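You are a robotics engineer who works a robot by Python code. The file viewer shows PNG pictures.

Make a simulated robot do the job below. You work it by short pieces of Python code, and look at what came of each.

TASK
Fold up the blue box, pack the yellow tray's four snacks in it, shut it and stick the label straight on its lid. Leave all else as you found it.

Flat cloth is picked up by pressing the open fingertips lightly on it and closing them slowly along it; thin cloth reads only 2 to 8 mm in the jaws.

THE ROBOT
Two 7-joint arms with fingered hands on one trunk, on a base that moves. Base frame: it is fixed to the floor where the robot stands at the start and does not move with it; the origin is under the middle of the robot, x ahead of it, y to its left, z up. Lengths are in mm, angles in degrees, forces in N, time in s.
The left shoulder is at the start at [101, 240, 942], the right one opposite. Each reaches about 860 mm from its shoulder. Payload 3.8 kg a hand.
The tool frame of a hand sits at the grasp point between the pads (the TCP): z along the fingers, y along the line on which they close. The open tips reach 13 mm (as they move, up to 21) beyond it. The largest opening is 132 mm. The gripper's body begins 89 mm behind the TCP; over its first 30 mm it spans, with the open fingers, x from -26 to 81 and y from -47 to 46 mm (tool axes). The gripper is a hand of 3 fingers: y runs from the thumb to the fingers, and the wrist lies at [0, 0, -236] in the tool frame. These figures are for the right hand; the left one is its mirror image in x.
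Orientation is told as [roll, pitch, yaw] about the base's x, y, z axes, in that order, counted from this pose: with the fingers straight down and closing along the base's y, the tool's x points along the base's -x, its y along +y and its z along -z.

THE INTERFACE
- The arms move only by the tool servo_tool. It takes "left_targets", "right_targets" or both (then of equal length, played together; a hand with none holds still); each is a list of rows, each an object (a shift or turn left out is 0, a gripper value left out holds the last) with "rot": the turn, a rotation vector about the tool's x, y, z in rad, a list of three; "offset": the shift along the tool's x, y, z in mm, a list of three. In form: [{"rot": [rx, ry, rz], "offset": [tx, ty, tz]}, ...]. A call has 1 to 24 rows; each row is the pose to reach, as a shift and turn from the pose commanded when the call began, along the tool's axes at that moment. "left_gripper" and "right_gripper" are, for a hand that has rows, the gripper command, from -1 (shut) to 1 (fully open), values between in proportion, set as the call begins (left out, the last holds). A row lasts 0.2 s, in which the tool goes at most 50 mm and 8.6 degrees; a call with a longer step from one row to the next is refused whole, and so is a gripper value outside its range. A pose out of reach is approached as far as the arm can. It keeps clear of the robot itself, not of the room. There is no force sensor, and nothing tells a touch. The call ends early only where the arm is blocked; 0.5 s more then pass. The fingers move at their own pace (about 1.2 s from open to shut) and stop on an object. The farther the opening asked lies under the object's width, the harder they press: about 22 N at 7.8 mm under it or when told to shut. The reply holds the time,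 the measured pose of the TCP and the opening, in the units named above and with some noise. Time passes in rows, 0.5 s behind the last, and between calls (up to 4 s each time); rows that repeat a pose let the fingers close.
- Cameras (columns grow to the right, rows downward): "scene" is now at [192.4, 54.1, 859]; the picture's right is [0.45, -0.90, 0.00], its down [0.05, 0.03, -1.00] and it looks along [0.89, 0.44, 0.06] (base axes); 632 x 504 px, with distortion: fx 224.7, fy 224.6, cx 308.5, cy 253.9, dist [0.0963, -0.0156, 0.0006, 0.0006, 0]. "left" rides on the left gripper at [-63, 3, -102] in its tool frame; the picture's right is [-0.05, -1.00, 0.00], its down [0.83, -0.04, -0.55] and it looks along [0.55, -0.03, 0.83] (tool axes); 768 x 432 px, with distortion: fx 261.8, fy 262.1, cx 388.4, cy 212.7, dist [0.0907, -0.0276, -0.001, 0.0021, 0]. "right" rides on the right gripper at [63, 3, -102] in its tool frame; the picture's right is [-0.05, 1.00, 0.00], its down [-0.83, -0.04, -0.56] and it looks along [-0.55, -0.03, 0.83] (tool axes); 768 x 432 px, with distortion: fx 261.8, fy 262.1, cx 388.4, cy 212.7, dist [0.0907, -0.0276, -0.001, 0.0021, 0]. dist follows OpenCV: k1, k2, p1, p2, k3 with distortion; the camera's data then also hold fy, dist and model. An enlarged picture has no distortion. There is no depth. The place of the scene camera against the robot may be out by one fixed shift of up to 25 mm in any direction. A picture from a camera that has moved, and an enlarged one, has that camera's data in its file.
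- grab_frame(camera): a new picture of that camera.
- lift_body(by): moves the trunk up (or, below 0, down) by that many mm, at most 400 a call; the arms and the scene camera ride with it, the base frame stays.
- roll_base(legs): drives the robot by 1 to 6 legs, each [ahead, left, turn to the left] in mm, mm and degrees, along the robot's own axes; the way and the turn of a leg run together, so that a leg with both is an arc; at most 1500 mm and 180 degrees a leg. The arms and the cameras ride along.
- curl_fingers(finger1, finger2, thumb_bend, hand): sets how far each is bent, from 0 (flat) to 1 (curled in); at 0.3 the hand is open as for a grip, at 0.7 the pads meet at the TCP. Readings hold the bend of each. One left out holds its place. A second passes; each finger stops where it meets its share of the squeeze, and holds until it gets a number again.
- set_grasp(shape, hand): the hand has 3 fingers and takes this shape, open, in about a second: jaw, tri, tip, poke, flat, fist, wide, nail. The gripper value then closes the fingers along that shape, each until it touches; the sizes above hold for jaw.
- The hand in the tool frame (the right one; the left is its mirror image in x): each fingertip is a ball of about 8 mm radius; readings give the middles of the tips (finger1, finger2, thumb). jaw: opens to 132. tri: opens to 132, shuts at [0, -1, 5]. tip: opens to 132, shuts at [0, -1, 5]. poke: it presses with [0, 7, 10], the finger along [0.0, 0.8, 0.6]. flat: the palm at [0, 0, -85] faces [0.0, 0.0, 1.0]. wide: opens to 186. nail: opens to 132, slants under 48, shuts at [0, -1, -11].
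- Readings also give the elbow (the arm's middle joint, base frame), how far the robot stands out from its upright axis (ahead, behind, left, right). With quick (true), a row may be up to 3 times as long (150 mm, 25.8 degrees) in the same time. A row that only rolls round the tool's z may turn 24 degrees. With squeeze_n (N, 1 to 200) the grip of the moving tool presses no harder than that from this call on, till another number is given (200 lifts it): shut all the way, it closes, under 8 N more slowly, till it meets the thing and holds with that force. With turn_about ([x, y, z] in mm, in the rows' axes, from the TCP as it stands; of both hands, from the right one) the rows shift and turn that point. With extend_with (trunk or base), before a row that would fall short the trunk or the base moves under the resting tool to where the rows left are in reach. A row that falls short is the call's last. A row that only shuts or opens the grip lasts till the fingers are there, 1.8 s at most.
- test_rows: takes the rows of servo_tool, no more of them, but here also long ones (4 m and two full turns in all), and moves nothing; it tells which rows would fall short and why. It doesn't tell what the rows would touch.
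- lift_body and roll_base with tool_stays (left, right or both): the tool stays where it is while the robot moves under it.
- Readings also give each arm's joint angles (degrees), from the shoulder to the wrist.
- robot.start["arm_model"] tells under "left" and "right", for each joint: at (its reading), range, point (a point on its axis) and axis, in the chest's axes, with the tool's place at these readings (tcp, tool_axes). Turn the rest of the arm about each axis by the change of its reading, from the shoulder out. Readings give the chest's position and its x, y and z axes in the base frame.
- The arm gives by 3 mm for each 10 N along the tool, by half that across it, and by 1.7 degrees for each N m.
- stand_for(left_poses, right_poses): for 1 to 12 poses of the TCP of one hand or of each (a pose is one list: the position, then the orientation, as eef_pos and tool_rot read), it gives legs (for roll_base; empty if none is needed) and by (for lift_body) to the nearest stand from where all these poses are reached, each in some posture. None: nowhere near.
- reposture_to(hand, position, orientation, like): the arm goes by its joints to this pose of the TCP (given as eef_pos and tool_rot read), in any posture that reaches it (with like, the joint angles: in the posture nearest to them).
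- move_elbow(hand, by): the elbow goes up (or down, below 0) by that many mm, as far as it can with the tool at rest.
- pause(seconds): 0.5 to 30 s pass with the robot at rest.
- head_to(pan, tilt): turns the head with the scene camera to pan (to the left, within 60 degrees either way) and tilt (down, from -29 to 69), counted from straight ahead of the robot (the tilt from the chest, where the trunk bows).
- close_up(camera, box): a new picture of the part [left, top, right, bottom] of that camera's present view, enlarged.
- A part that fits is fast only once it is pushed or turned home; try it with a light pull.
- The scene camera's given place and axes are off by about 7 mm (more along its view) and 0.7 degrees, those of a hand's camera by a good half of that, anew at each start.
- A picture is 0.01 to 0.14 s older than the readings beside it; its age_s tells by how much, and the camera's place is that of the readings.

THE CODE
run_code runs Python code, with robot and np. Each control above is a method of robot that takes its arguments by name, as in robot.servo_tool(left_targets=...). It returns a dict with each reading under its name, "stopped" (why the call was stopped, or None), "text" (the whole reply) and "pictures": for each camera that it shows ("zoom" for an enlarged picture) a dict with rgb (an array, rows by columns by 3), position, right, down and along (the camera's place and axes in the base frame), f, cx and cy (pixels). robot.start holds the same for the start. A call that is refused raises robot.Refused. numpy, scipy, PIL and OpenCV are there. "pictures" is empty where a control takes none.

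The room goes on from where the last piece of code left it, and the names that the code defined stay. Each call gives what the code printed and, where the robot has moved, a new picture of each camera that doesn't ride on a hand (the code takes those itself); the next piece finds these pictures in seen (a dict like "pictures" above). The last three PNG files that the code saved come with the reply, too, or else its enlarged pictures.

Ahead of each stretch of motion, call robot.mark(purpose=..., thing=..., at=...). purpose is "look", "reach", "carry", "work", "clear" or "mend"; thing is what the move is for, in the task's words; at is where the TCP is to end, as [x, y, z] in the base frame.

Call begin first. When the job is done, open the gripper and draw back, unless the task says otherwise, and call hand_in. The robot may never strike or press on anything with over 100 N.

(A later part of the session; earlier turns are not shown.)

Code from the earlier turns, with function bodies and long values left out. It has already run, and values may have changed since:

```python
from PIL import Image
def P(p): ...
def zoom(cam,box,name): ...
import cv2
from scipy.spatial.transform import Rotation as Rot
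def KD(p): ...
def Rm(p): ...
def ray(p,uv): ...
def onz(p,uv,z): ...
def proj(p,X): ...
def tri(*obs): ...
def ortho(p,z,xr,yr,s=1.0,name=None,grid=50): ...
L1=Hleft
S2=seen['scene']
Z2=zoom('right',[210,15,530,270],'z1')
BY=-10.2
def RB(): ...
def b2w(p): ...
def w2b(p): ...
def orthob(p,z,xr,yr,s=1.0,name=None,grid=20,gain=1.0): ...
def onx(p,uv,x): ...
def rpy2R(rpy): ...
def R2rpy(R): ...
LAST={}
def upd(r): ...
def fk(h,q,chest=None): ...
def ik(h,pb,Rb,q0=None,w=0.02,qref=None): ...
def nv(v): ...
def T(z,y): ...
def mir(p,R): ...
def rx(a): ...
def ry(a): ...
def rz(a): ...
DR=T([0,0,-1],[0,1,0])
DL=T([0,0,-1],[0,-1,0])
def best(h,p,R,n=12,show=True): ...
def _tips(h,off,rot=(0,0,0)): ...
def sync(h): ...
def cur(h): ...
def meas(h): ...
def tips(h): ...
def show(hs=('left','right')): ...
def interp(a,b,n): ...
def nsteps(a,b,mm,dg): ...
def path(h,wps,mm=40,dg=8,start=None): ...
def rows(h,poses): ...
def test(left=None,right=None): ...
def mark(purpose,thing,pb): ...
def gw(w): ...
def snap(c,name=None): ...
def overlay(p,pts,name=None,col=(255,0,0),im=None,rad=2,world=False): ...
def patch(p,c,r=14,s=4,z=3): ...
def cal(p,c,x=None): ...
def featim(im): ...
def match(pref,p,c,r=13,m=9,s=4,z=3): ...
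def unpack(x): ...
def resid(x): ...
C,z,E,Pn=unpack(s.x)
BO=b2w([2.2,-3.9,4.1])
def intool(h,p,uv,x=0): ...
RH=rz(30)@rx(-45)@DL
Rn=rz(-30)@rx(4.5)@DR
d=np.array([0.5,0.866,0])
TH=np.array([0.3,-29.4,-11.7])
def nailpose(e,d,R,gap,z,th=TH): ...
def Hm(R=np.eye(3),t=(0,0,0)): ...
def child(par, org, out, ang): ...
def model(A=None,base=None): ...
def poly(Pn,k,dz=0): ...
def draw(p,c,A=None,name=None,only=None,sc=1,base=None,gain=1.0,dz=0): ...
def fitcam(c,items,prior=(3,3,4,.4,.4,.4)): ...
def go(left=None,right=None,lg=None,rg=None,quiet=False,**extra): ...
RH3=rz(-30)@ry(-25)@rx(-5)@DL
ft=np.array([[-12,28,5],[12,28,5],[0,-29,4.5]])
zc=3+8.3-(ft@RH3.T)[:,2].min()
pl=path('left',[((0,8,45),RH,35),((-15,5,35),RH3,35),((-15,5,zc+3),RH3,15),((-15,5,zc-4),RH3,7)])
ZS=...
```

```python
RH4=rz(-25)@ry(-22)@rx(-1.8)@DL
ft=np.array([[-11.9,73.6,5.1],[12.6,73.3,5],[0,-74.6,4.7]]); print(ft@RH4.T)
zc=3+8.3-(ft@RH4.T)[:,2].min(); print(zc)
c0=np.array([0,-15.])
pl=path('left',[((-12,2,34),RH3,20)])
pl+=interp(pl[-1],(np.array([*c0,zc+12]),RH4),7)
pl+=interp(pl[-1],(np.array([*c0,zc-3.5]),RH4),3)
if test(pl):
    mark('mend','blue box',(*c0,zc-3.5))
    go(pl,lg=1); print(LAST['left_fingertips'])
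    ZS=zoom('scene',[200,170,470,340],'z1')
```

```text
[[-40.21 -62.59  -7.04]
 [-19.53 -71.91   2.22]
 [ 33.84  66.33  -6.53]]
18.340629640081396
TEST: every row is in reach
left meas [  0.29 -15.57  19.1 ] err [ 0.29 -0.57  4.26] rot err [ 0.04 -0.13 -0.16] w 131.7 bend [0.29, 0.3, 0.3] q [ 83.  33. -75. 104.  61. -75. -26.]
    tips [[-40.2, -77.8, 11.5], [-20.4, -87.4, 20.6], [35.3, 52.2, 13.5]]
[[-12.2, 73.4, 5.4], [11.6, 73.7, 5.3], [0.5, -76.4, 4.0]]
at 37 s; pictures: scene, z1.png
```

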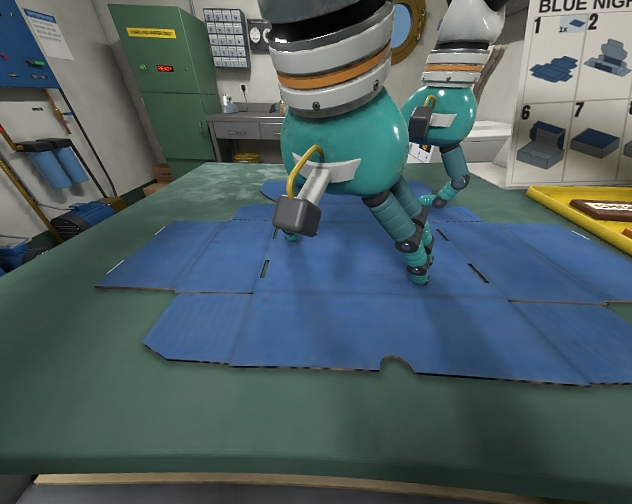

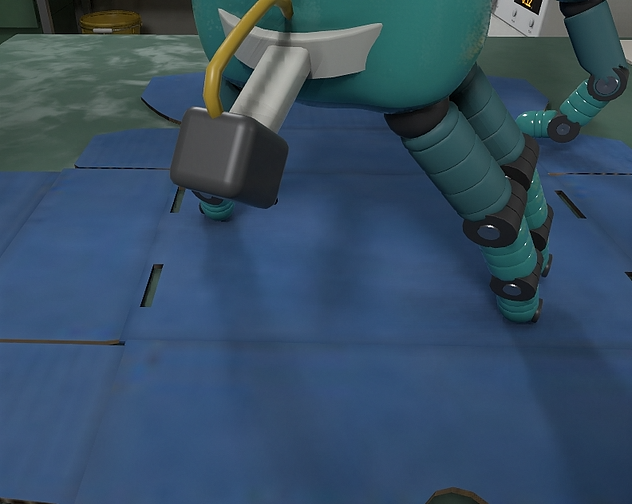

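```python
def gs(): return robot.grab_frame(camera='scene')['pictures']['scene']
def notchpos(p,c):
    A=patch(cal(S2,'scene'),(-139,0),16,3,3); B=patch(cal(p,'scene'),c,45,3,3)
    res=cv2.matchTemplate(featim(B),featim(A),cv2.TM_CCOEFF_NORMED); _,mx,_,loc=cv2.minMaxLoc(res)
    return np.array([c[0]-(loc[1]/3-29),c[1]-(loc[0]/3-29)])-(-139,0),mx
print(notchpos(gs(),(-125,-32)))
pa=cur('left')[0]; dv=np.array([-60,62,0.])
mark('mend','blue box',pa+dv)
go(path('left',[(pa+dv*0.3,None,13)]))
n1=notchpos(gs(),(-135,-22)); print(n1)
if n1[0][1]>-22:
    go(path('left',[(pa+dv,None,16)]))
    R5=snap('right'); S5=gs()
    orthob(cal(S5,'scene'),3,(-220,340),(-300,340),1.6,'o1',gain=1.3);
    orthob(cal(R5,'right'),3,(20,280),(-260,40),3,'o2',gain=1.3);
```

```text
(array([ 14.67, -32.67]), 0.995553731918335)
left meas [-16.54   2.84  17.  ] err [ 1.46 -0.76  2.16] rot err [ 0.04 -0.35 -0.12] w 131.8 bend [0.29, 0.3, 0.3] q [ 82.  36. -76. 111.  59. -76. -24.]
    tips [[-57.3, -60.9, 10.0], [-37.1, -69.0, 18.4], [18.5, 70.7, 11.5]]
(array([ 11.33, -28.67]), 0.9926347136497498)
at 38 s; pictures: scene
```

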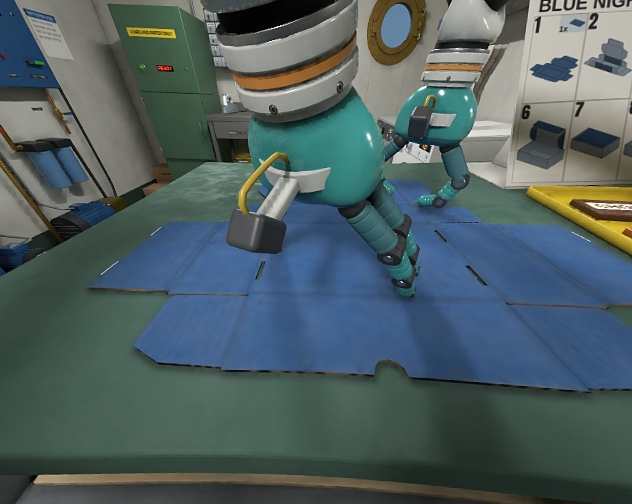

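```python
BO0=BO.copy(); BY0=BY
REF={'scene':cal(S2,'scene'),'right':cal(Z2,'right',C['right']+E['Z2'])}
def patchf(p,c,r,s,z,frame):
    global BO,BY
    sv=(BO,BY); BO,BY=frame
    try: return patch(p,c,r,s,z)
    finally: BO,BY=sv
def fitblank(p,c,fs,m=10,guess=(0,0),apply=False,thr=0.85):
    global BO,BY
    q=cal(p,c); A=[];B=[]
    for f in fs:
        Ta=patchf(REF['scene' if c=='scene' else 'right'],f,13,4,3,(BO0,BY0)); g=np.array(f)+guess; Tb=patch(q,g,13+m,4,3)
        if (Tb.sum(2)==0).mean()>0.3: continue
        res=cv2.matchTemplate(featim(Tb),featim(Ta),cv2.TM_CCOEFF_NORMED); _,mx,_,loc=cv2.minMaxLoc(res)
        b=np.array([g[0]-(loc[1]/4-m),g[1]-(loc[0]/4-m)]); print('  ',f,b-f,round(mx,2))
        if mx>thr: A.append(f);B.append(b)
    A=np.array(A,float);B=np.array(B); a=A-A.mean(0);b=B-B.mean(0)
    th=np.degrees(np.arctan2((a[:,0]*b[:,1]-a[:,1]*b[:,0]).sum(),(a*b).sum())); t=B.mean(0)-rz(th)[:2,:2]@A.mean(0)
    print('shift',t,'yaw',th,'res',np.abs(A@rz(th)[:2,:2].T+t-B).max())
    if apply: BO=b2w([*t,0]); BY=BY+th
    return t,th
S5=gs()
fitblank(S5,'scene',[(-139,0),(-130,180),(-76,188),(-66,262),(66,262),(-52,110),(-52,-110),(26,-110),(-76,-116)],guess=(11,-29),apply=True)
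R5=snap('right')
orthob(cal(R5,'right'),3,(20,280),(-260,40),3,'o2',gain=1.3);
draw(R5,'right',name='right',dz=1.5); show()
```

```text
(-139, 0) [ 11.25 -28.5 ] 0.99
   (-130, 180) [ 11.75 -28.25] 1.0
   (-76, 188) [ 11.75 -28.5 ] 0.99
   (-66, 262) [ 12. -28.] 0.98
   (66, 262) [ 11.5 -28.5] 0.99
   (-52, 110) [ 11.5  -28.25] 0.93
   (-52, -110) [ 12.  -28.5] 0.97
   (26, -110) [ 11.5 -28.5] 0.96
   (-76, -116) [ 11.25 -28.5 ] 0.98
shift [ 11.57 -28.42] yaw -0.03479072140797389 res 0.5006166423580467
left meas [-28.12  31.25  17.  ] err [ 1.46 -0.76  2.16] rot err [ 0.04 -0.35 -0.12] w 131.8 bend [0.29, 0.3, 0.3] q [ 82.  36. -76. 111.  59. -76. -24.]
    tips [[-68.9, -32.5, 10.0], [-48.7, -40.6, 18.4], [6.8, 99.1, 11.5]]
right meas [139.42 -90.21   7.9 ] err [-0.44  1.8  -1.1 ] rot err [ 0.31 -0.06 -0.  ] w 38.1 bend [0.62, 0.62, 0.45] q [ 91.  38. -87.  57. 100. -72. -22.]
    tips [[142.7, -61.4, 20.8], [162.8, -73.0, 20.3], [124.1, -116.3, 17.1]]
at 38 s; pictures: o2.png, right.png
```

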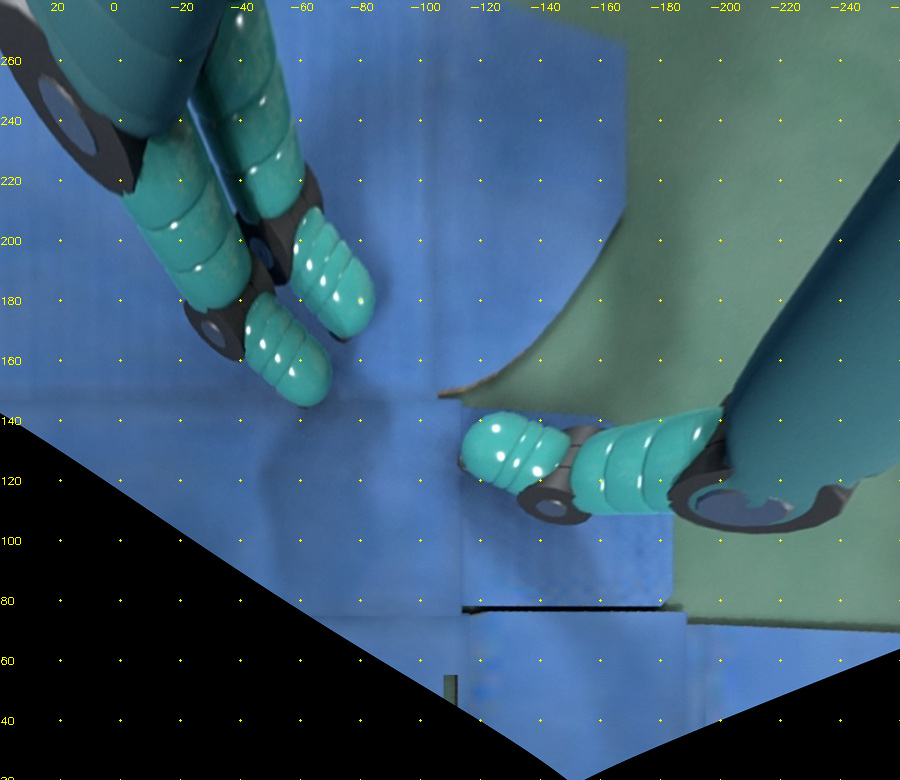

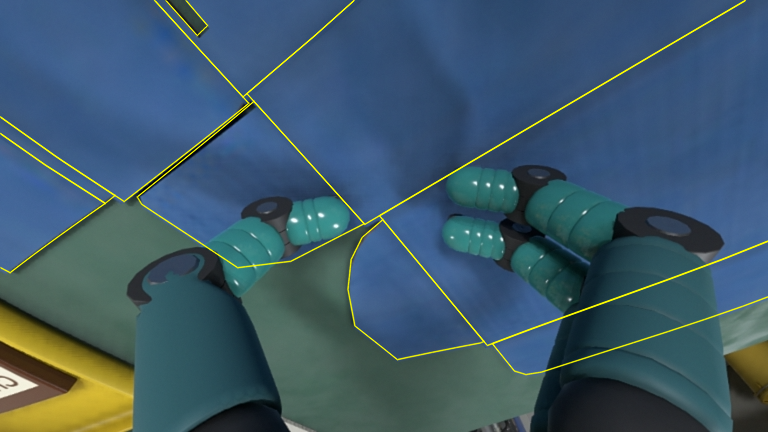

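```python
edge=np.array([186,-154,0.])
pR=nailpose(edge,d,Rn,15,9); pR2=pR.copy(); pR2[2]=-0.5
pr=path('right',[(pR,Rn,25),(pR2,Rn,4)])
pa=cur('left')[0]; pl=[(pa+[0,0,-2],RH4)]
pl=[(pa+[0,0,-2],cur('left')[1])]
if test(pl,pr):
    mark('reach','blue box',pR2)
    go(pl,pr); print(LAST['right_fingertips'])
    R6=snap('right')
    ZR=zoom('right',[230,130,470,290],'z1')
    u=proj(cal(gs(),'scene'),b2w([180,-165,10]))[0]
    ZS=zoom('scene',[int(u[0]-50),int(u[1]-45),int(u[0]+50),int(u[1]+35)],'z2')
```

```text
TEST: every row is in reach
left meas [-28.27  30.92  17.  ] err [ 1.32 -1.09  4.16] rot err [-0.09 -0.4  -0.16] w 131.7 bend [0.29, 0.3, 0.3] q [ 81.  36. -75. 110.  59. -76. -24.]
    tips [[-69.0, -32.8, 10.1], [-48.9, -41.0, 18.5], [6.7, 98.7, 11.4]]
right meas [ 192.8  -141.04    0.9 ] err [-1.07 -0.07  1.4 ] rot err [ 0.09 -0.05  0.03] w 38.2 bend [0.62, 0.62, 0.44] q [ 89.  25. -83.  20. 102. -78. -47.]
    tips [[196.1, -112.1, 13.7], [216.1, -123.8, 13.3], [177.4, -167.1, 10.2]]
[[11.6, 27.6, -10.6], [-11.6, 27.5, -10.2], [0.3, -29.4, -11.7]]
at 39 s; pictures: scene, right.png, z1.png, z2.png
```

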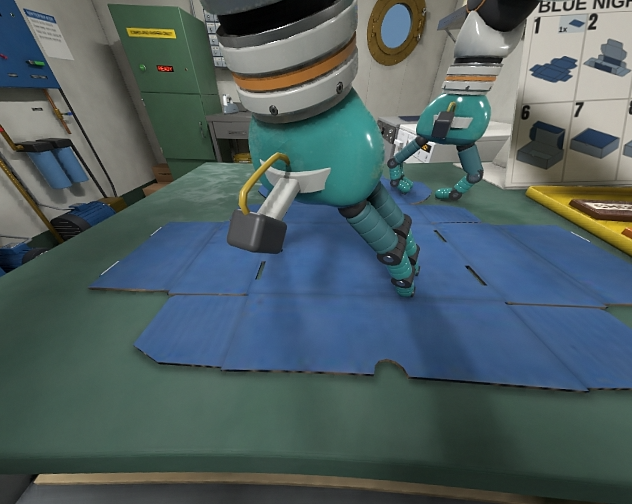

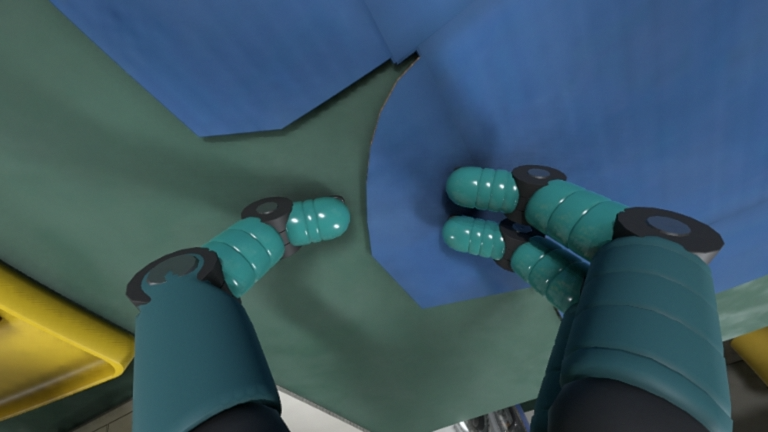

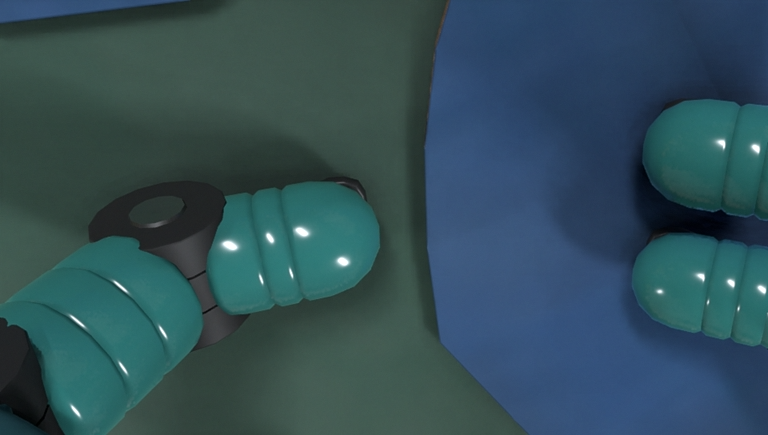

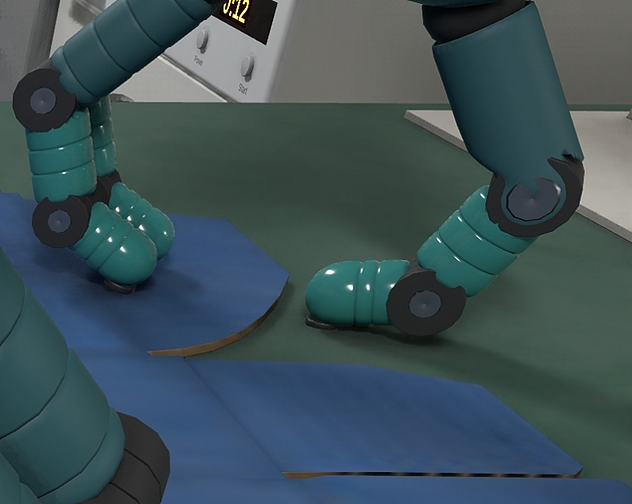

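```python
Rn=rz(-30)@rx(6)@DR
p1=nailpose(edge,d,Rn,13,-1.2); p2=nailpose(edge,d,Rn,-1,-1.2)
pr=path('right',[(p1,Rn,4),(p2,Rn,4)])
mark('work','blue box',p2)
go(right=pr); print(LAST['right_fingertips'])
ZR=zoom('right',[230,130,470,290],'z1')
ZS=zoom('scene',[int(u[0]-50),int(u[1]-45),int(u[0]+50),int(u[1]+35)],'z2')
```

```text
MSG ['right hand out of reach, approached as far as the arm can: row 5 (row 5: the arm is stretched; short by 5.0 mm and 0.0 degrees)']
STOPPED None
right meas [ 197.72 -131.71    1.6 ] err [ 0.03 -1.8   3.09] rot err [-0.28 -0.01  0.25] w 40.2 bend [0.62, 0.62, 0.44] q [ 90.  21. -85.  12. 106. -77. -50.]
    tips [[200.7, -103.0, 14.9], [220.8, -114.6, 14.5], [182.4, -158.7, 10.4]]
Traceback (most recent call last):
  File "code39", line 6, in <module>
    go(right=pr); print(LAST['right_fingertips'])
    ~~^^^^^^^^^^
  File "code29", line 20, in go
    show(list(D)); raise RuntimeError('stopped')
                   ^^^^^^^^^^^^^^^^^^^^^^^^^^^^^
RuntimeError: stopped
at 41 s; pictures: scene
```

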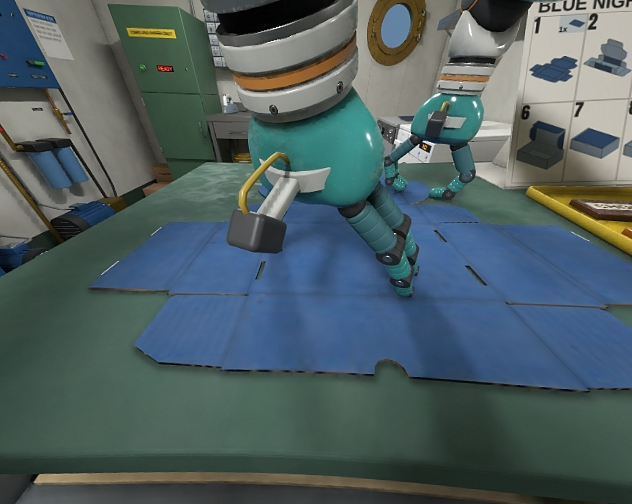

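```python
print(LAST['right_fingertips'])
ZR=zoom('right',[230,130,470,290],'z1')
ZS=zoom('scene',[int(u[0]-50),int(u[1]-45),int(u[0]+50),int(u[1]+35)],'z2')
ZS=zoom('scene',[405,175,465,215],'z3')
```

```text
[[11.6, 27.6, -10.6], [-11.6, 27.5, -10.2], [-0.1, -30.0, -11.9]]
at 41 s; pictures: z1.png, z2.png, z3.png
```

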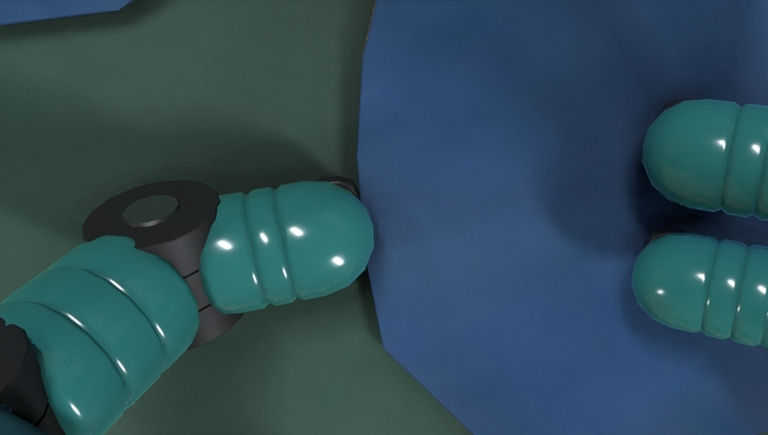

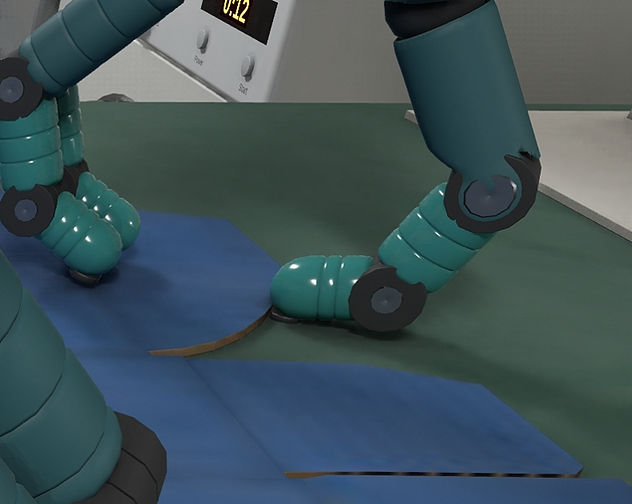

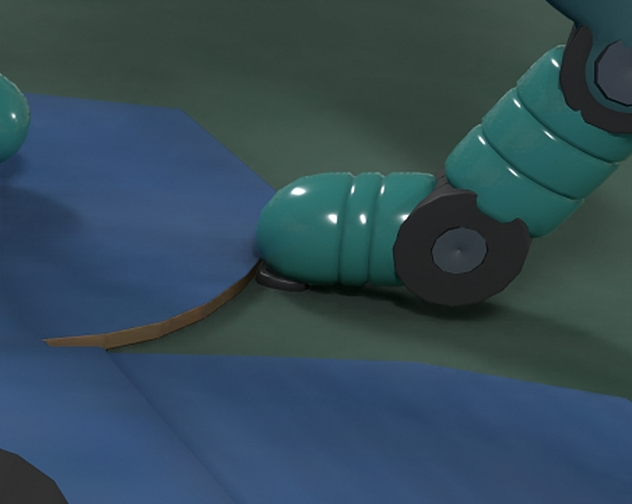

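```python
Rn=ry(-3)@rz(-30)@rx(4.2)@DR
print(np.array([[11.6,27.6,-10.6],[-11.6,27.5,-10.2],TH])@Rn.T, cur('right')[0]+cur('right')[1]@TH)
def thpose(c,R,th=TH): return (np.array(c,float)-R@th,R)
c0=cur('right')[0]+cur('right')[1]@TH; c0[2]=8.0
pr=[thpose(c0+d*1.5,Rn),thpose(c0+d*3.5,Rn)]
if test(right=pr):
    go(right=pr); print(LAST['right_fingertips'])
    ZR=zoom('right',[230,130,470,290],'z1')
    ZS=zoom('scene',[405,175,465,215],'z3')
```

```text
[[  2.67  28.97  12.75]
 [ 22.72  17.3   13.39]
 [-15.83 -25.98   8.7 ]] [ 182.2  -156.16    7.05]
TEST: every row is in reach
right meas [ 199.45 -129.47    1.9 ] err [-0.32 -2.33  2.6 ] rot err [-0.45  0.03  0.05] w 40.2 bend [0.62, 0.62, 0.44] q [ 90.  26. -86.  26. 102. -74. -42.]
    tips [[202.1, -100.4, 14.4], [222.2, -112.0, 15.1], [183.3, -156.8, 9.1]]
[[11.6, 27.6, -10.6], [-11.6, 27.5, -10.2], [0.0, -30.9, -10.1]]
at 42 s; pictures: scene, z1.png, z3.png
```

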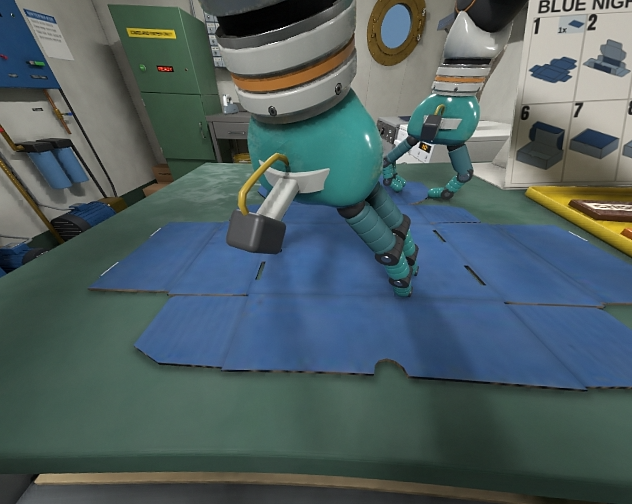

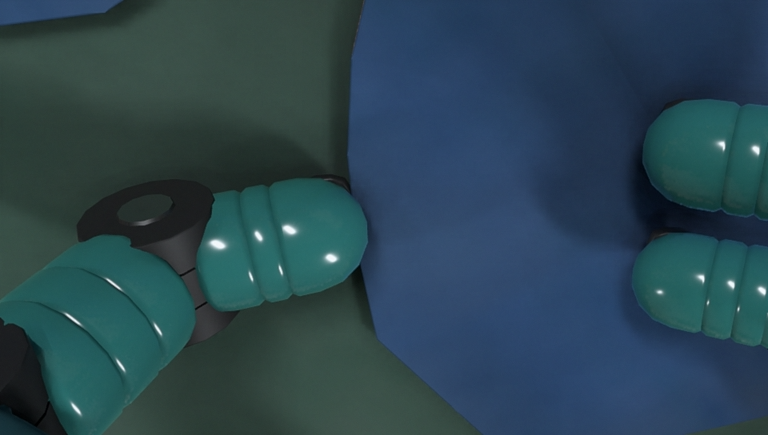

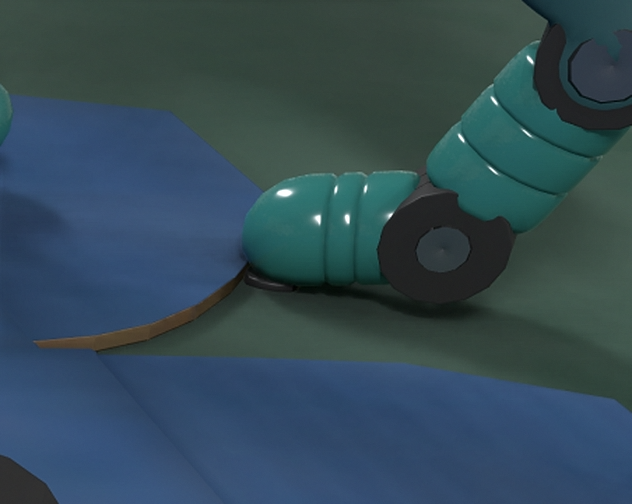

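```python
c1=c0+d*3.5
pr=[thpose(c1+[0,0.2,4],Rn),thpose(c1+[0,0.6,9],Rn),thpose(c1+[0,1.6,14],Rn)]
go(right=pr); print(LAST['right_fingertips'])
ZR=zoom('right',[230,130,470,290],'z1')
ZS=zoom('scene',[395,160,475,220],'z3')
```

```text
right meas [ 198.89 -125.81   13.9 ] err [-0.88 -0.27  0.6 ] rot err [-0.14 -0.04  0.06] w 39.5 bend [0.62, 0.62, 0.45] q [ 91.  28. -86.  29. 102. -74. -40.]
    tips [[201.5, -96.8, 26.6], [221.6, -108.4, 27.3], [183.0, -151.5, 23.3]]
[[11.6, 27.6, -10.6], [-11.6, 27.5, -10.2], [0.5, -29.1, -12.3]]
at 43 s; pictures: scene, z1.png, z3.png
```

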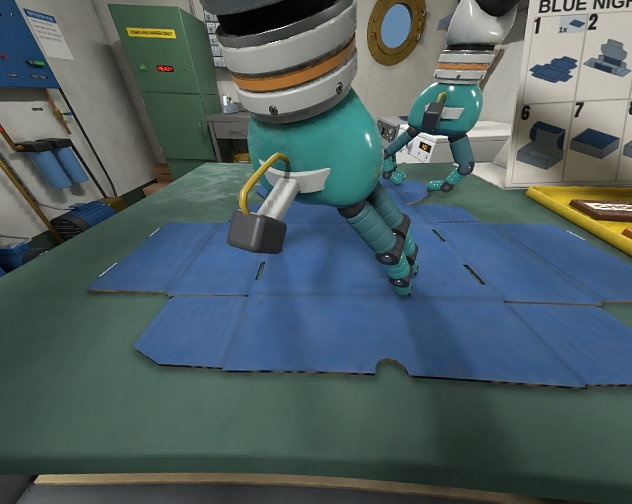

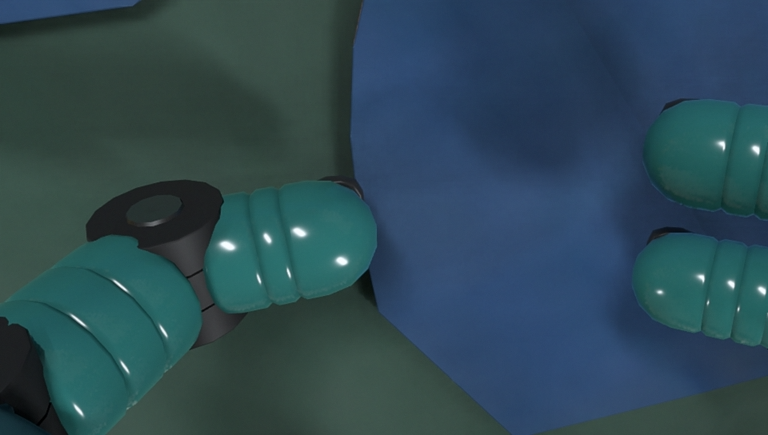

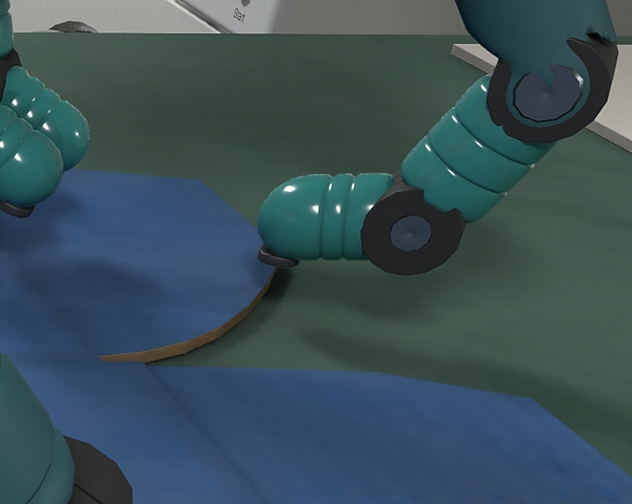

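```python
S6=gs()
fitblank(S6,'scene',[(-139,0),(-130,180),(-76,188),(-66,262),(66,262),(-52,110),(-52,-110),(26,-110),(-76,-116)],apply=True)
R7=snap('right')
ims=[draw(ZS,'scene',{'dR':a},only=['dR','lid','eBR'],dz=1.5) for a in(0,10)]
Image.fromarray(np.hstack(ims)).save('z1.png')
ims=[draw(R7,'right',{'dR':a},only=['dR','lid','eBR'],dz=1.5)[:,150:650] for a in(0,10)]
Image.fromarray(np.hstack(ims)).save('z2.png')
```

```text
(-139, 0) [ 0.75 -1.  ] 0.99
   (-130, 180) [-1.  -0.5] 1.0
   (-76, 188) [-1.5  -0.25] 0.99
   (-66, 262) [-2.25  0.  ] 0.99
   (66, 262) [-2.75  1.25] 1.0
   (-52, 110) [-0.5   0.25] 0.92
   (-52, -110) [2.25 0.5 ] 0.98
   (26, -110) [1.75 1.25] 0.96
   (-76, -116) [2. 0.] 0.98
shift [0.72 0.82] yaw 0.665269847164463 res 0.4200776971684732
at 43 s; pictures: right.png, z1.png, z2.png
```

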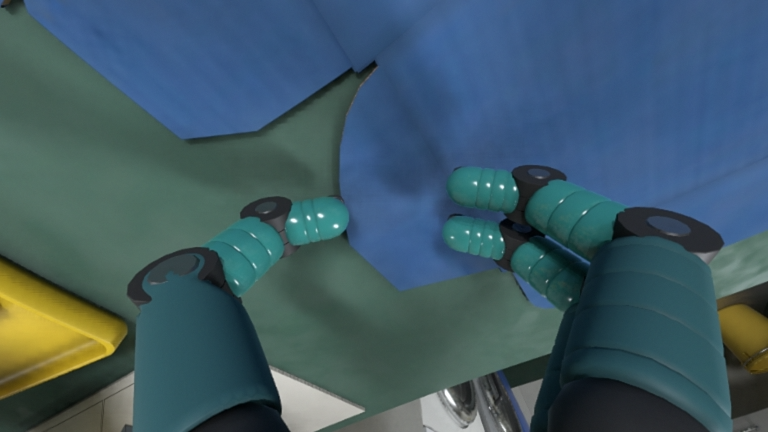

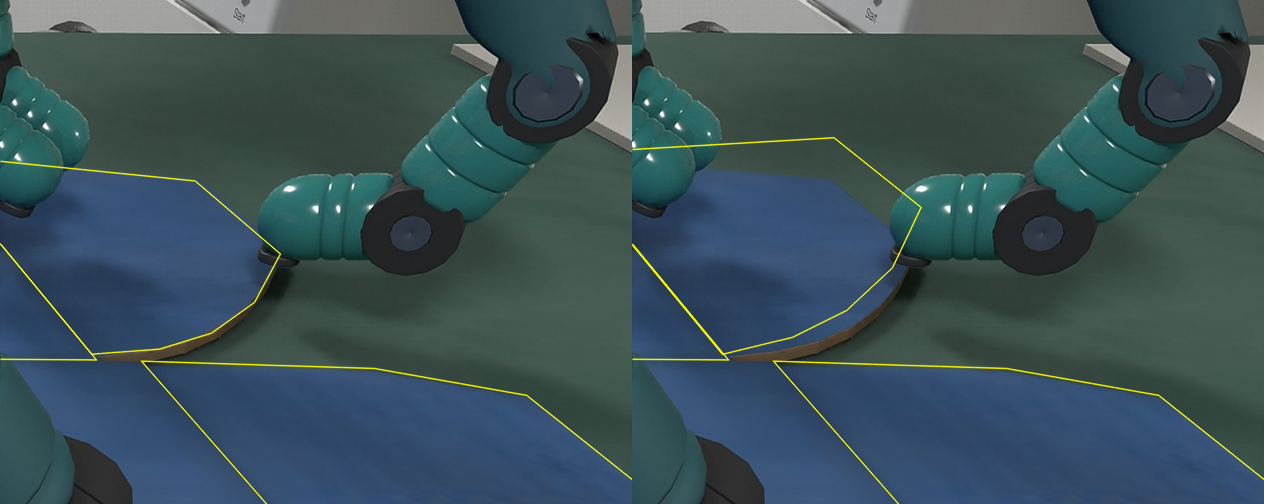

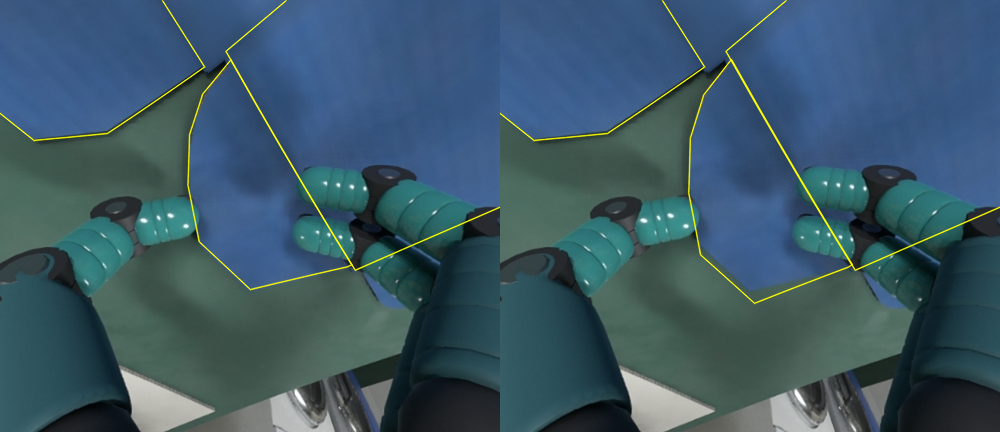

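```python
pa,Ra=cur('left'); print(pa)
mark('carry','blue box',pa+[-12,24,-3])
pl=path('left',[(pa+[0,0,-3],None,3),(pa+[-12,24,-3],None,9)])
pb,Rb=cur('right'); pr=path('right',[(pb+[-40,0,25],None,15)])
go(pl,pr); print(LAST['left_fingertips'])
print(notchpos(gs(),(-145,12)))
```

```text
[-29.94  31.54  12.84]
left meas [-39.39  52.15  17.9 ] err [ 2.55 -3.39  8.06] rot err [ 0.35 -1.17 -0.46] w 131.7 bend [0.29, 0.3, 0.3] q [ 80.  40. -76. 116.  58. -76. -23.]
    tips [[-81.0, -11.1, 9.9], [-61.2, -19.4, 18.6], [-4.9, 116.0, 12.2]]
right meas [ 158.   -130.37   37.2 ] err [ 0.42 -1.72 -1.1 ] rot err [-0.14 -0.04  0.06] w 39.5 bend [0.62, 0.62, 0.45] q [ 92.  41. -86.  57.  99. -73. -25.]
    tips [[161.0, -101.4, 49.9], [180.9, -113.3, 50.6], [141.8, -155.8, 46.6]]
[[-11.5, 75.1, 5.0], [11.6, 73.7, 5.3], [0.1, -72.6, 5.1]]
(array([  0.67, -10.33]), 0.5972764492034912)
at 44 s; pictures: scene
```

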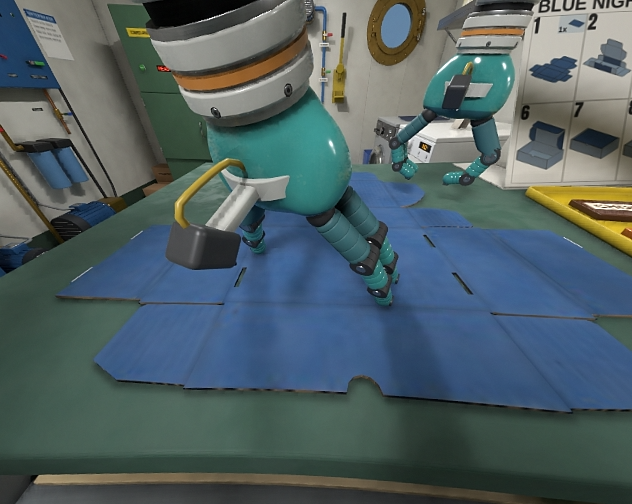

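```python
S7=gs()
FS=[(-139,0),(-130,180),(-76,188),(-66,262),(66,262),(-52,110),(-52,-110),(26,-110),(-76,-116),(-76,-188),(66,-262),(133,-180)]
fitblank(S7,'scene',FS,guess=(-9,18),apply=True)
def tb(pb): return (b2w(pb)-BO0)@Rot.from_euler('z',BY0,degrees=True).as_matrix()
print('blank in table frame',tb([0,0,0]),BY-BY0)
S0=robot.start['pictures']['scene']
print('freezer foot',onz(S0,(48,452),0),onz(S0,(2,468),0),'shelf behind',onz(L1,(335,275),0),onz(L1,(60,250),0),'grey box',onz(S0,(75,407),0),onz(S0,(148,380),0))
# reach from a stand 490 mm from the box centre
rb=w2b([*LAST['robot x, y, heading'][:2],0]); print(rb)
sh=np.array([rb[0]+490,rb[1],0])
RS=rz(30)@rx(-40)@DL
for nm,h,p,R in [('scoop','left',(205,125,12),RS),('front hook','left',(-105,70,5),rx(-15)@ry(-15)@rz(-90)@DL),('hold','right',(-12,-15,18),ry(-28)@DR)]:
    q,e,a=ik(h,np.array(p)+sh,R,q0=[70,45,-65,90,85,-65,-20]); print(nm,np.round(q),round(e,1),round(a,1))
```

```text
(-139, 0) [-12.    19.75] 1.0
   (-130, 180) [-9.  19.5] 1.0
   (-76, 188) [-8.75 18.5 ] 0.99
   (-66, 262) [-7.5  18.25] 0.99
   (66, 262) [-7.5  16.25] 1.0
   (-52, 110) [-11.    17.75] 0.92
   (-52, -110) [-13.75  18.  ] 0.98
   (26, -110) [-14.   16.5] 0.98
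   (-76, -116) [-14.25  18.5 ] 0.98
   (-76, -188) [-15.25  19.75] 0.9
   (66, -262) [-16.5  16. ] 1.0
   (133, -180) [-15.25  14.75] 1.0
shift [-12.12  17.25] yaw -0.9904734858102995 res 1.1576794537748754
blank in table frame [ -0.02 -10.49   0.  ] -0.35999436005381114
freezer foot [ 751.46 1700.02    0.  ] [ 636.37 1757.18    0.  ] shelf behind [-1148.72   651.77     0.  ] [-977.33 2433.07    0.  ] grey box [ 966.14 2060.53    0.  ] [1333.23 1999.26    0.  ]
[-452.03   17.91 -879.1 ]
scoop [ 76.  22. -32.  26.  82. -65. -60.] 0.0 0.0
front hook [ 81.  53. -82. 125.  62. -64. -86.] 0.0 0.0
hold [ 95.  37. -93. 108.  58. -74.  12.] 0.0 0.0
at 44 s; pictures: none, as the robot has not moved
```

```python
RHr=ry(-28)@rx(2.2)@DR
pa,Ra=cur('left')
pl=path('left',[(pa+[0,0,35],None,35),((140,235,115),RS,40)])
pr=path('right',[((135,-200,85),RHr,15)])
print(len(pl),len(pr))
if test(pl,pr):
    mark('reach','blue box',(-12,-15,85))
    go(pl,pr,lg=gw(45),rg=1)
    r=upd(robot.roll_base(legs=[[-135,194,-1.3]])); print(r['stopped'],LAST['robot x, y, heading'])
    sync('left');sync('right');show()
    L4=snap('left');R8=snap('right');S8=gs()
    draw(R8,'right',name='right',dz=1.5); draw(L4,'left',name='left',dz=1.5); draw(S8,'scene',name='scene',dz=1.5)
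```

```text
9 6
TEST: every row is in reach
left meas [141.   234.05 116.1 ] err [ 1.   -0.95  1.1 ] rot err [-0.09 -0.05  0.16] w 44.6 bend [0.56, 0.57, 0.56] q [ 69.  61. -51.  79. 104. -61. -36.]
    tips [[144.3, 204.3, 132.2], [164.3, 217.4, 132.5], [129.7, 253.6, 92.6]]
right meas [ 135.72 -200.88   84.  ] err [ 0.72 -0.88 -1.  ] rot err [-0.18 -0.1  -0.23] w 131.3 bend [0.3, 0.3, 0.3] q [ 94.  67. -91. 100.  73. -57. -26.]
    tips [[126.6, -126.2, 75.4], [148.2, -126.6, 86.8], [138.7, -275.7, 78.7]]
None [149.4, 654.8, -10.0]
left meas [  6.99 409.97 115.4 ] err [-0.77 -0.05  0.58] rot err [-0.02  0.03 -0.07] w 44.6 bend [0.56, 0.57, 0.56] q [ 69.  61. -51.  79. 104. -61. -36.]
    tips [[9.4, 380.2, 131.5], [29.8, 392.7, 131.8], [-3.7, 429.9, 91.9]]
right meas [ -9.88 -23.36  84.4 ] err [0.27 0.37 0.52] rot err [-0.08  0.05  0.02] w 131.3 bend [0.3, 0.3, 0.3] q [ 94.  67. -92. 100.  73. -57. -26.]
    tips [[-17.1, 51.5, 76.0], [4.5, 50.5, 87.3], [-8.8, -98.2, 78.9]]
at 50 s; pictures: scene, right.png, left.png, scene.png
```

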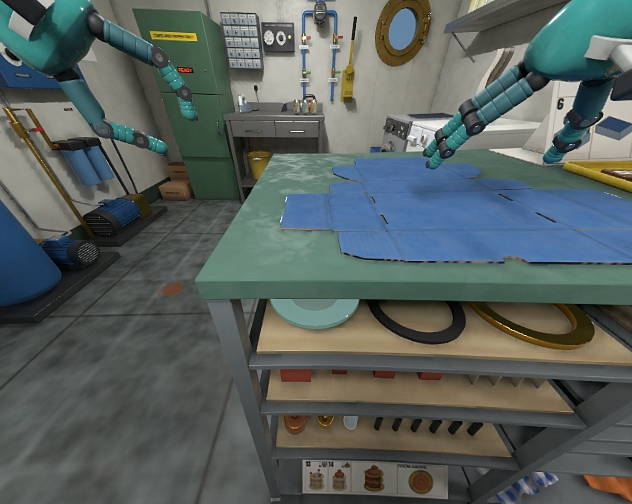

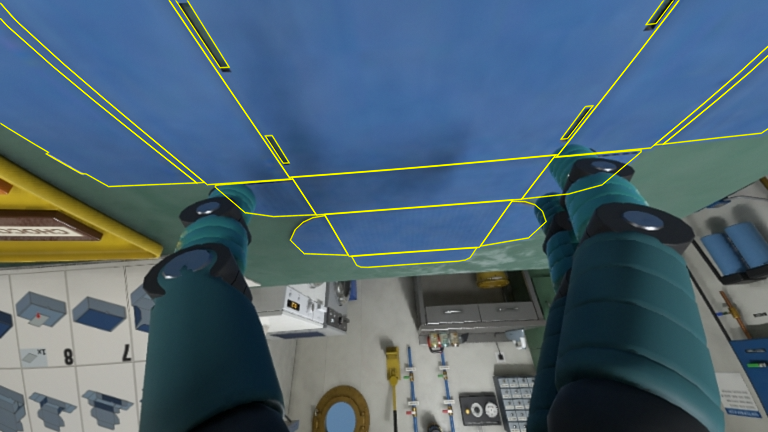

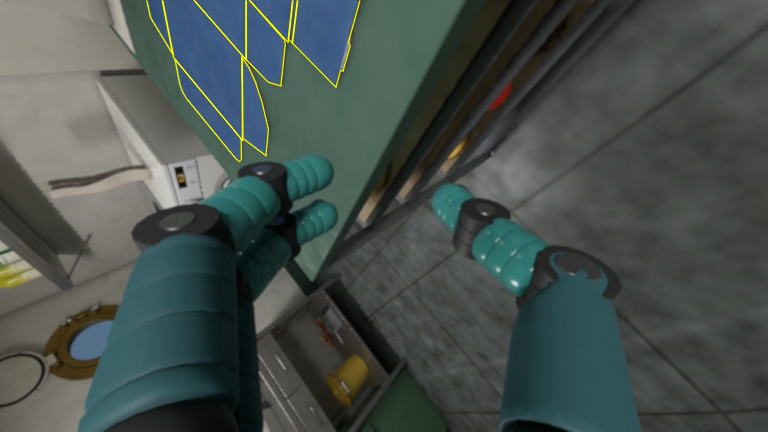

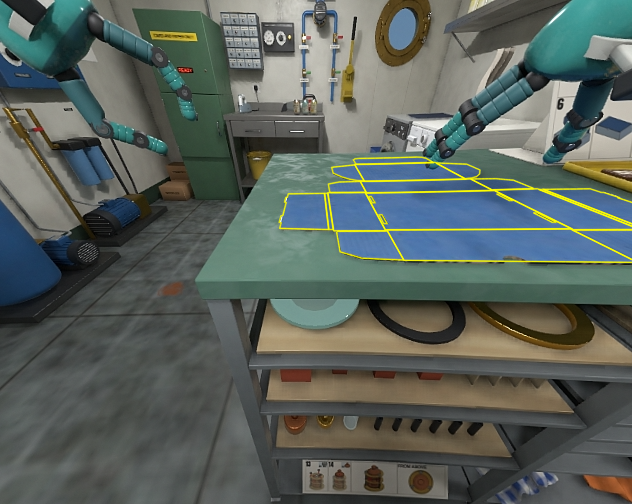

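```python
RHr=ry(-28)@rx(2.8)@DR
h0=np.array([-10,-15,11.]); dv=np.array([-123,207,0.])
mark('reach','blue box',h0)
go(right=path('right',[((-10,-15,24),RHr,30),(h0,RHr,7)]))
mark('carry','blue box',h0+dv)
go(right=path('right',[(h0+dv*0.65,RHr,22)]))
S9=gs()
orthob(cal(S9,'scene'),3,(-260,320),(-200,460),1.5,'o1',gain=1.2);
```

```text
right meas [ -9.49 -13.42  18.4 ] err [0.51 1.58 7.4 ] rot err [-0.26 -0.5   0.02] w 131.6 bend [0.3, 0.3, 0.3] q [ 88.  62. -92.  98.  66. -51. -24.]
    tips [[-19.2, 61.2, 10.3], [2.3, 60.9, 21.9], [-5.6, -88.9, 13.1]]
right meas [-86.24 118.35  18.5 ] err [ 3.71 -1.2   7.5 ] rot err [-0.44 -0.6  -0.28] w 131.6 bend [0.3, 0.3, 0.3] q [ 91.  49. -92. 111.  56. -66.   2.]
    tips [[-94.9, 191.2, 9.6], [-74.1, 192.6, 21.8], [-82.9, 43.5, 13.1]]
at 54 s; pictures: scene, o1.png
```

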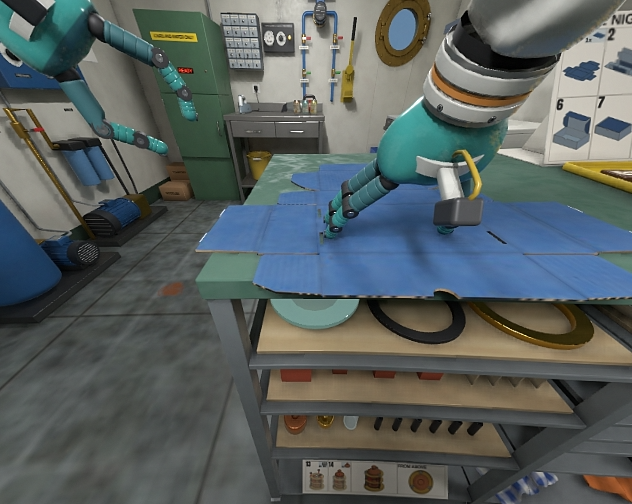

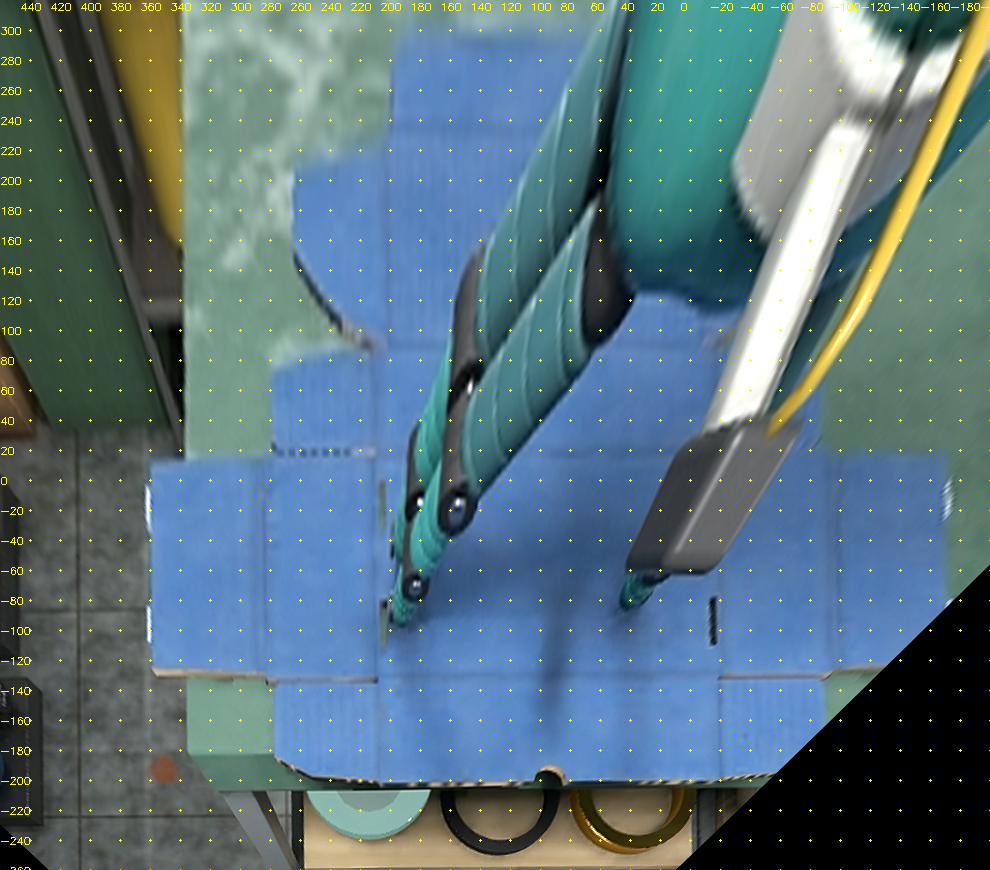

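```python
pa,Ra=cur('right')
h1=np.array([-37,28,11.]); h2=np.array([-133,187,11.])
mark('carry','blue box',h2)
pr=path('right',[(pa+[0,0,15],None,15),(h1+[0,0,15],None,40),(h1,None,8),(h1+(h2-h1)*0.85,None,16)])
if test(right=pr):
    go(right=pr)
    S9=gs()
    orthob(cal(S9,'scene'),3,(-300,280),(-120,500),1.5,'o1',gain=1.2);
```

```text
TEST: every row is in reach
right meas [-114.7   162.99   16.5 ] err [ 3.9  -0.16  5.5 ] rot err [ 0.09 -0.7   0.01] w 131.6 bend [0.29, 0.3, 0.3] q [ 91.  43. -91. 113.  54. -71.   9.]
    tips [[-123.7, 237.9, 9.8], [-102.9, 237.3, 20.5], [-111.0, 88.3, 10.4]]
at 57 s; pictures: scene, o1.png
```

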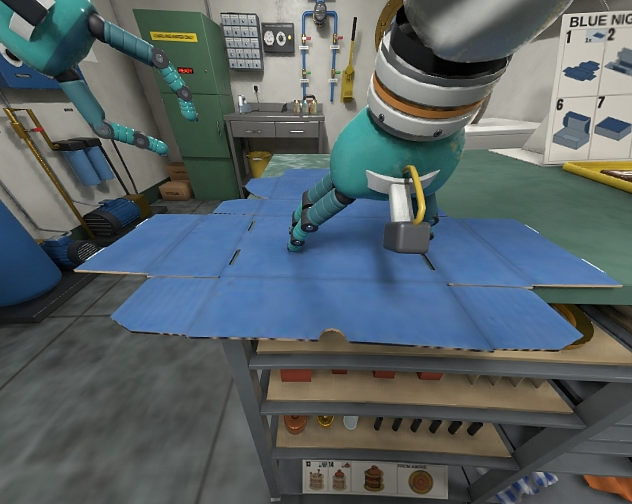

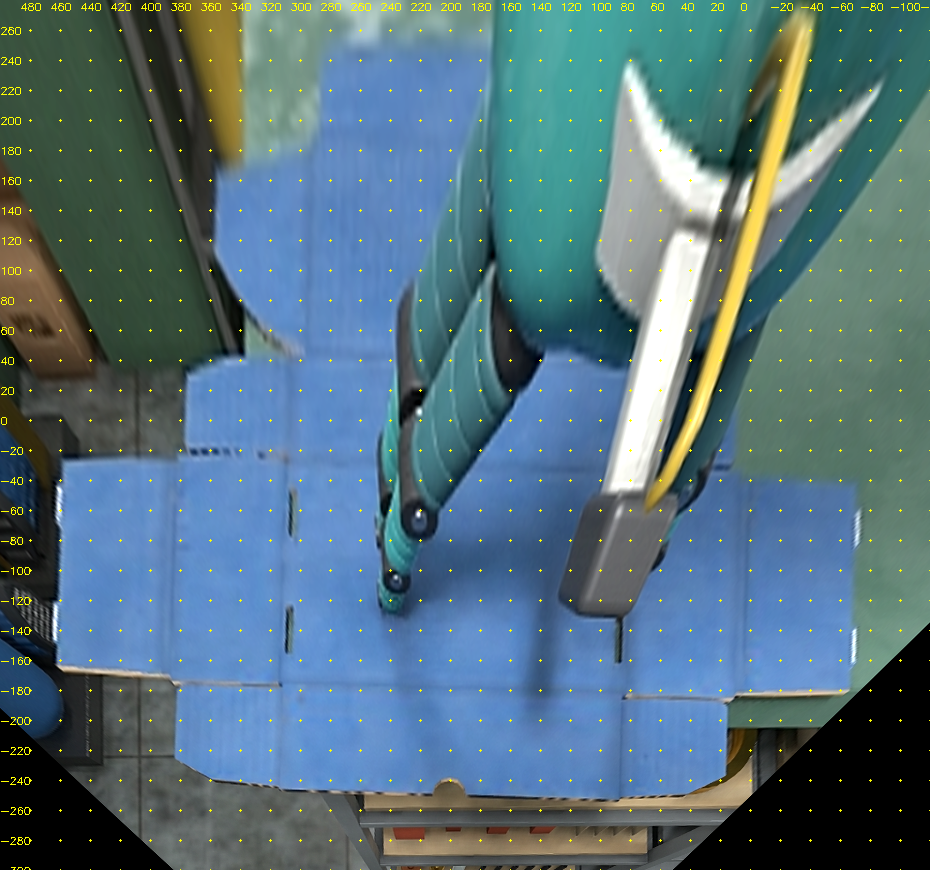

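```python
pa,Ra=cur('right')
pr=path('right',[(pa+[-27,18,0],None,8)])
pl=path('left',[((55,415,45),RS,20)])
if test(pl,pr):
    go(pl,pr)
    S9=gs()
    fitblank(S9,'scene',FS,guess=(-124,209),m=14,apply=True,thr=0.8)
    print('blank in table frame',tb([0,0,0]),BY-BY0)
    L5=snap('left'); draw(L5,'left',name='left',dz=1.5); draw(S9,'scene',name='scene',dz=1.5)
    orthob(cal(L5,'left'),2,(40,380),(0,300),2.5,'o1',gain=1.3); show()
```

```text
TEST: every row is in reach
left meas [ 53.48 415.99  45.1 ] err [-1.52  0.99  0.1 ] rot err [-0.09 -0.05 -0.14] w 44.6 bend [0.56, 0.57, 0.56] q [ 68.  49. -52.  60. 103. -60. -48.]
    tips [[56.6, 386.2, 61.2], [76.7, 399.2, 61.5], [42.3, 435.6, 21.6]]
right meas [-140.7   181.84   16.5 ] err [4.9  0.69 5.5 ] rot err [ 0.09 -0.7  -0.09] w 131.6 bend [0.3, 0.3, 0.3] q [ 91.  40. -90. 116.  53. -75.  14.]
    tips [[-150.5, 256.5, 9.6], [-128.8, 256.1, 20.5], [-137.1, 107.1, 10.4]]
   (-139, 0) [-129.25  220.25] 0.94
   (-130, 180) [-123.25  219.75] 0.94
   (-76, 188) [-122.5  218. ] 0.93
   (-66, 262) [-110.   197.5] 0.37
   (66, 262) [-114.75  195.75] 0.5
   (-52, 110) [-125.5  216.5] 0.93
   (-52, -110) [-132.25  217.  ] 0.72
   (26, -110) [-138.    217.25] 0.3
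   (-76, -116) [-133.25  218.  ] 0.96
   (-76, -188) [-135.75  217.75] 0.97
   (66, -262) [-136.5  212.5] 1.0
   (133, -180) [-138.  206.] 0.73
shift [-129.05  215.26] yaw -1.8839844359942406 res 1.2017118486928382
blank in table frame [-127.72  205.58    0.  ] -2.243978796048051
left meas [175.83 206.63  45.1 ] err [-1.56  0.94  0.1 ] rot err [-0.08 -0.05 -0.14] w 44.6 bend [0.56, 0.57, 0.56] q [ 68.  49. -52.  60. 103. -60. -48.]
    tips [[179.9, 177.0, 61.2], [199.6, 190.6, 61.5], [164.0, 225.9, 21.6]]
right meas [-10.54 -33.78  16.5 ] err [4.87 0.85 5.5 ] rot err [ 0.11 -0.7  -0.09] w 131.6 bend [0.3, 0.3, 0.3] q [ 91.  40. -90. 116.  53. -75.  14.]
    tips [[-22.8, 40.5, 9.6], [-1.1, 40.8, 20.5], [-4.5, -108.4, 10.4]]
at 59 s; pictures: scene, left.png, scene.png, o1.png
```

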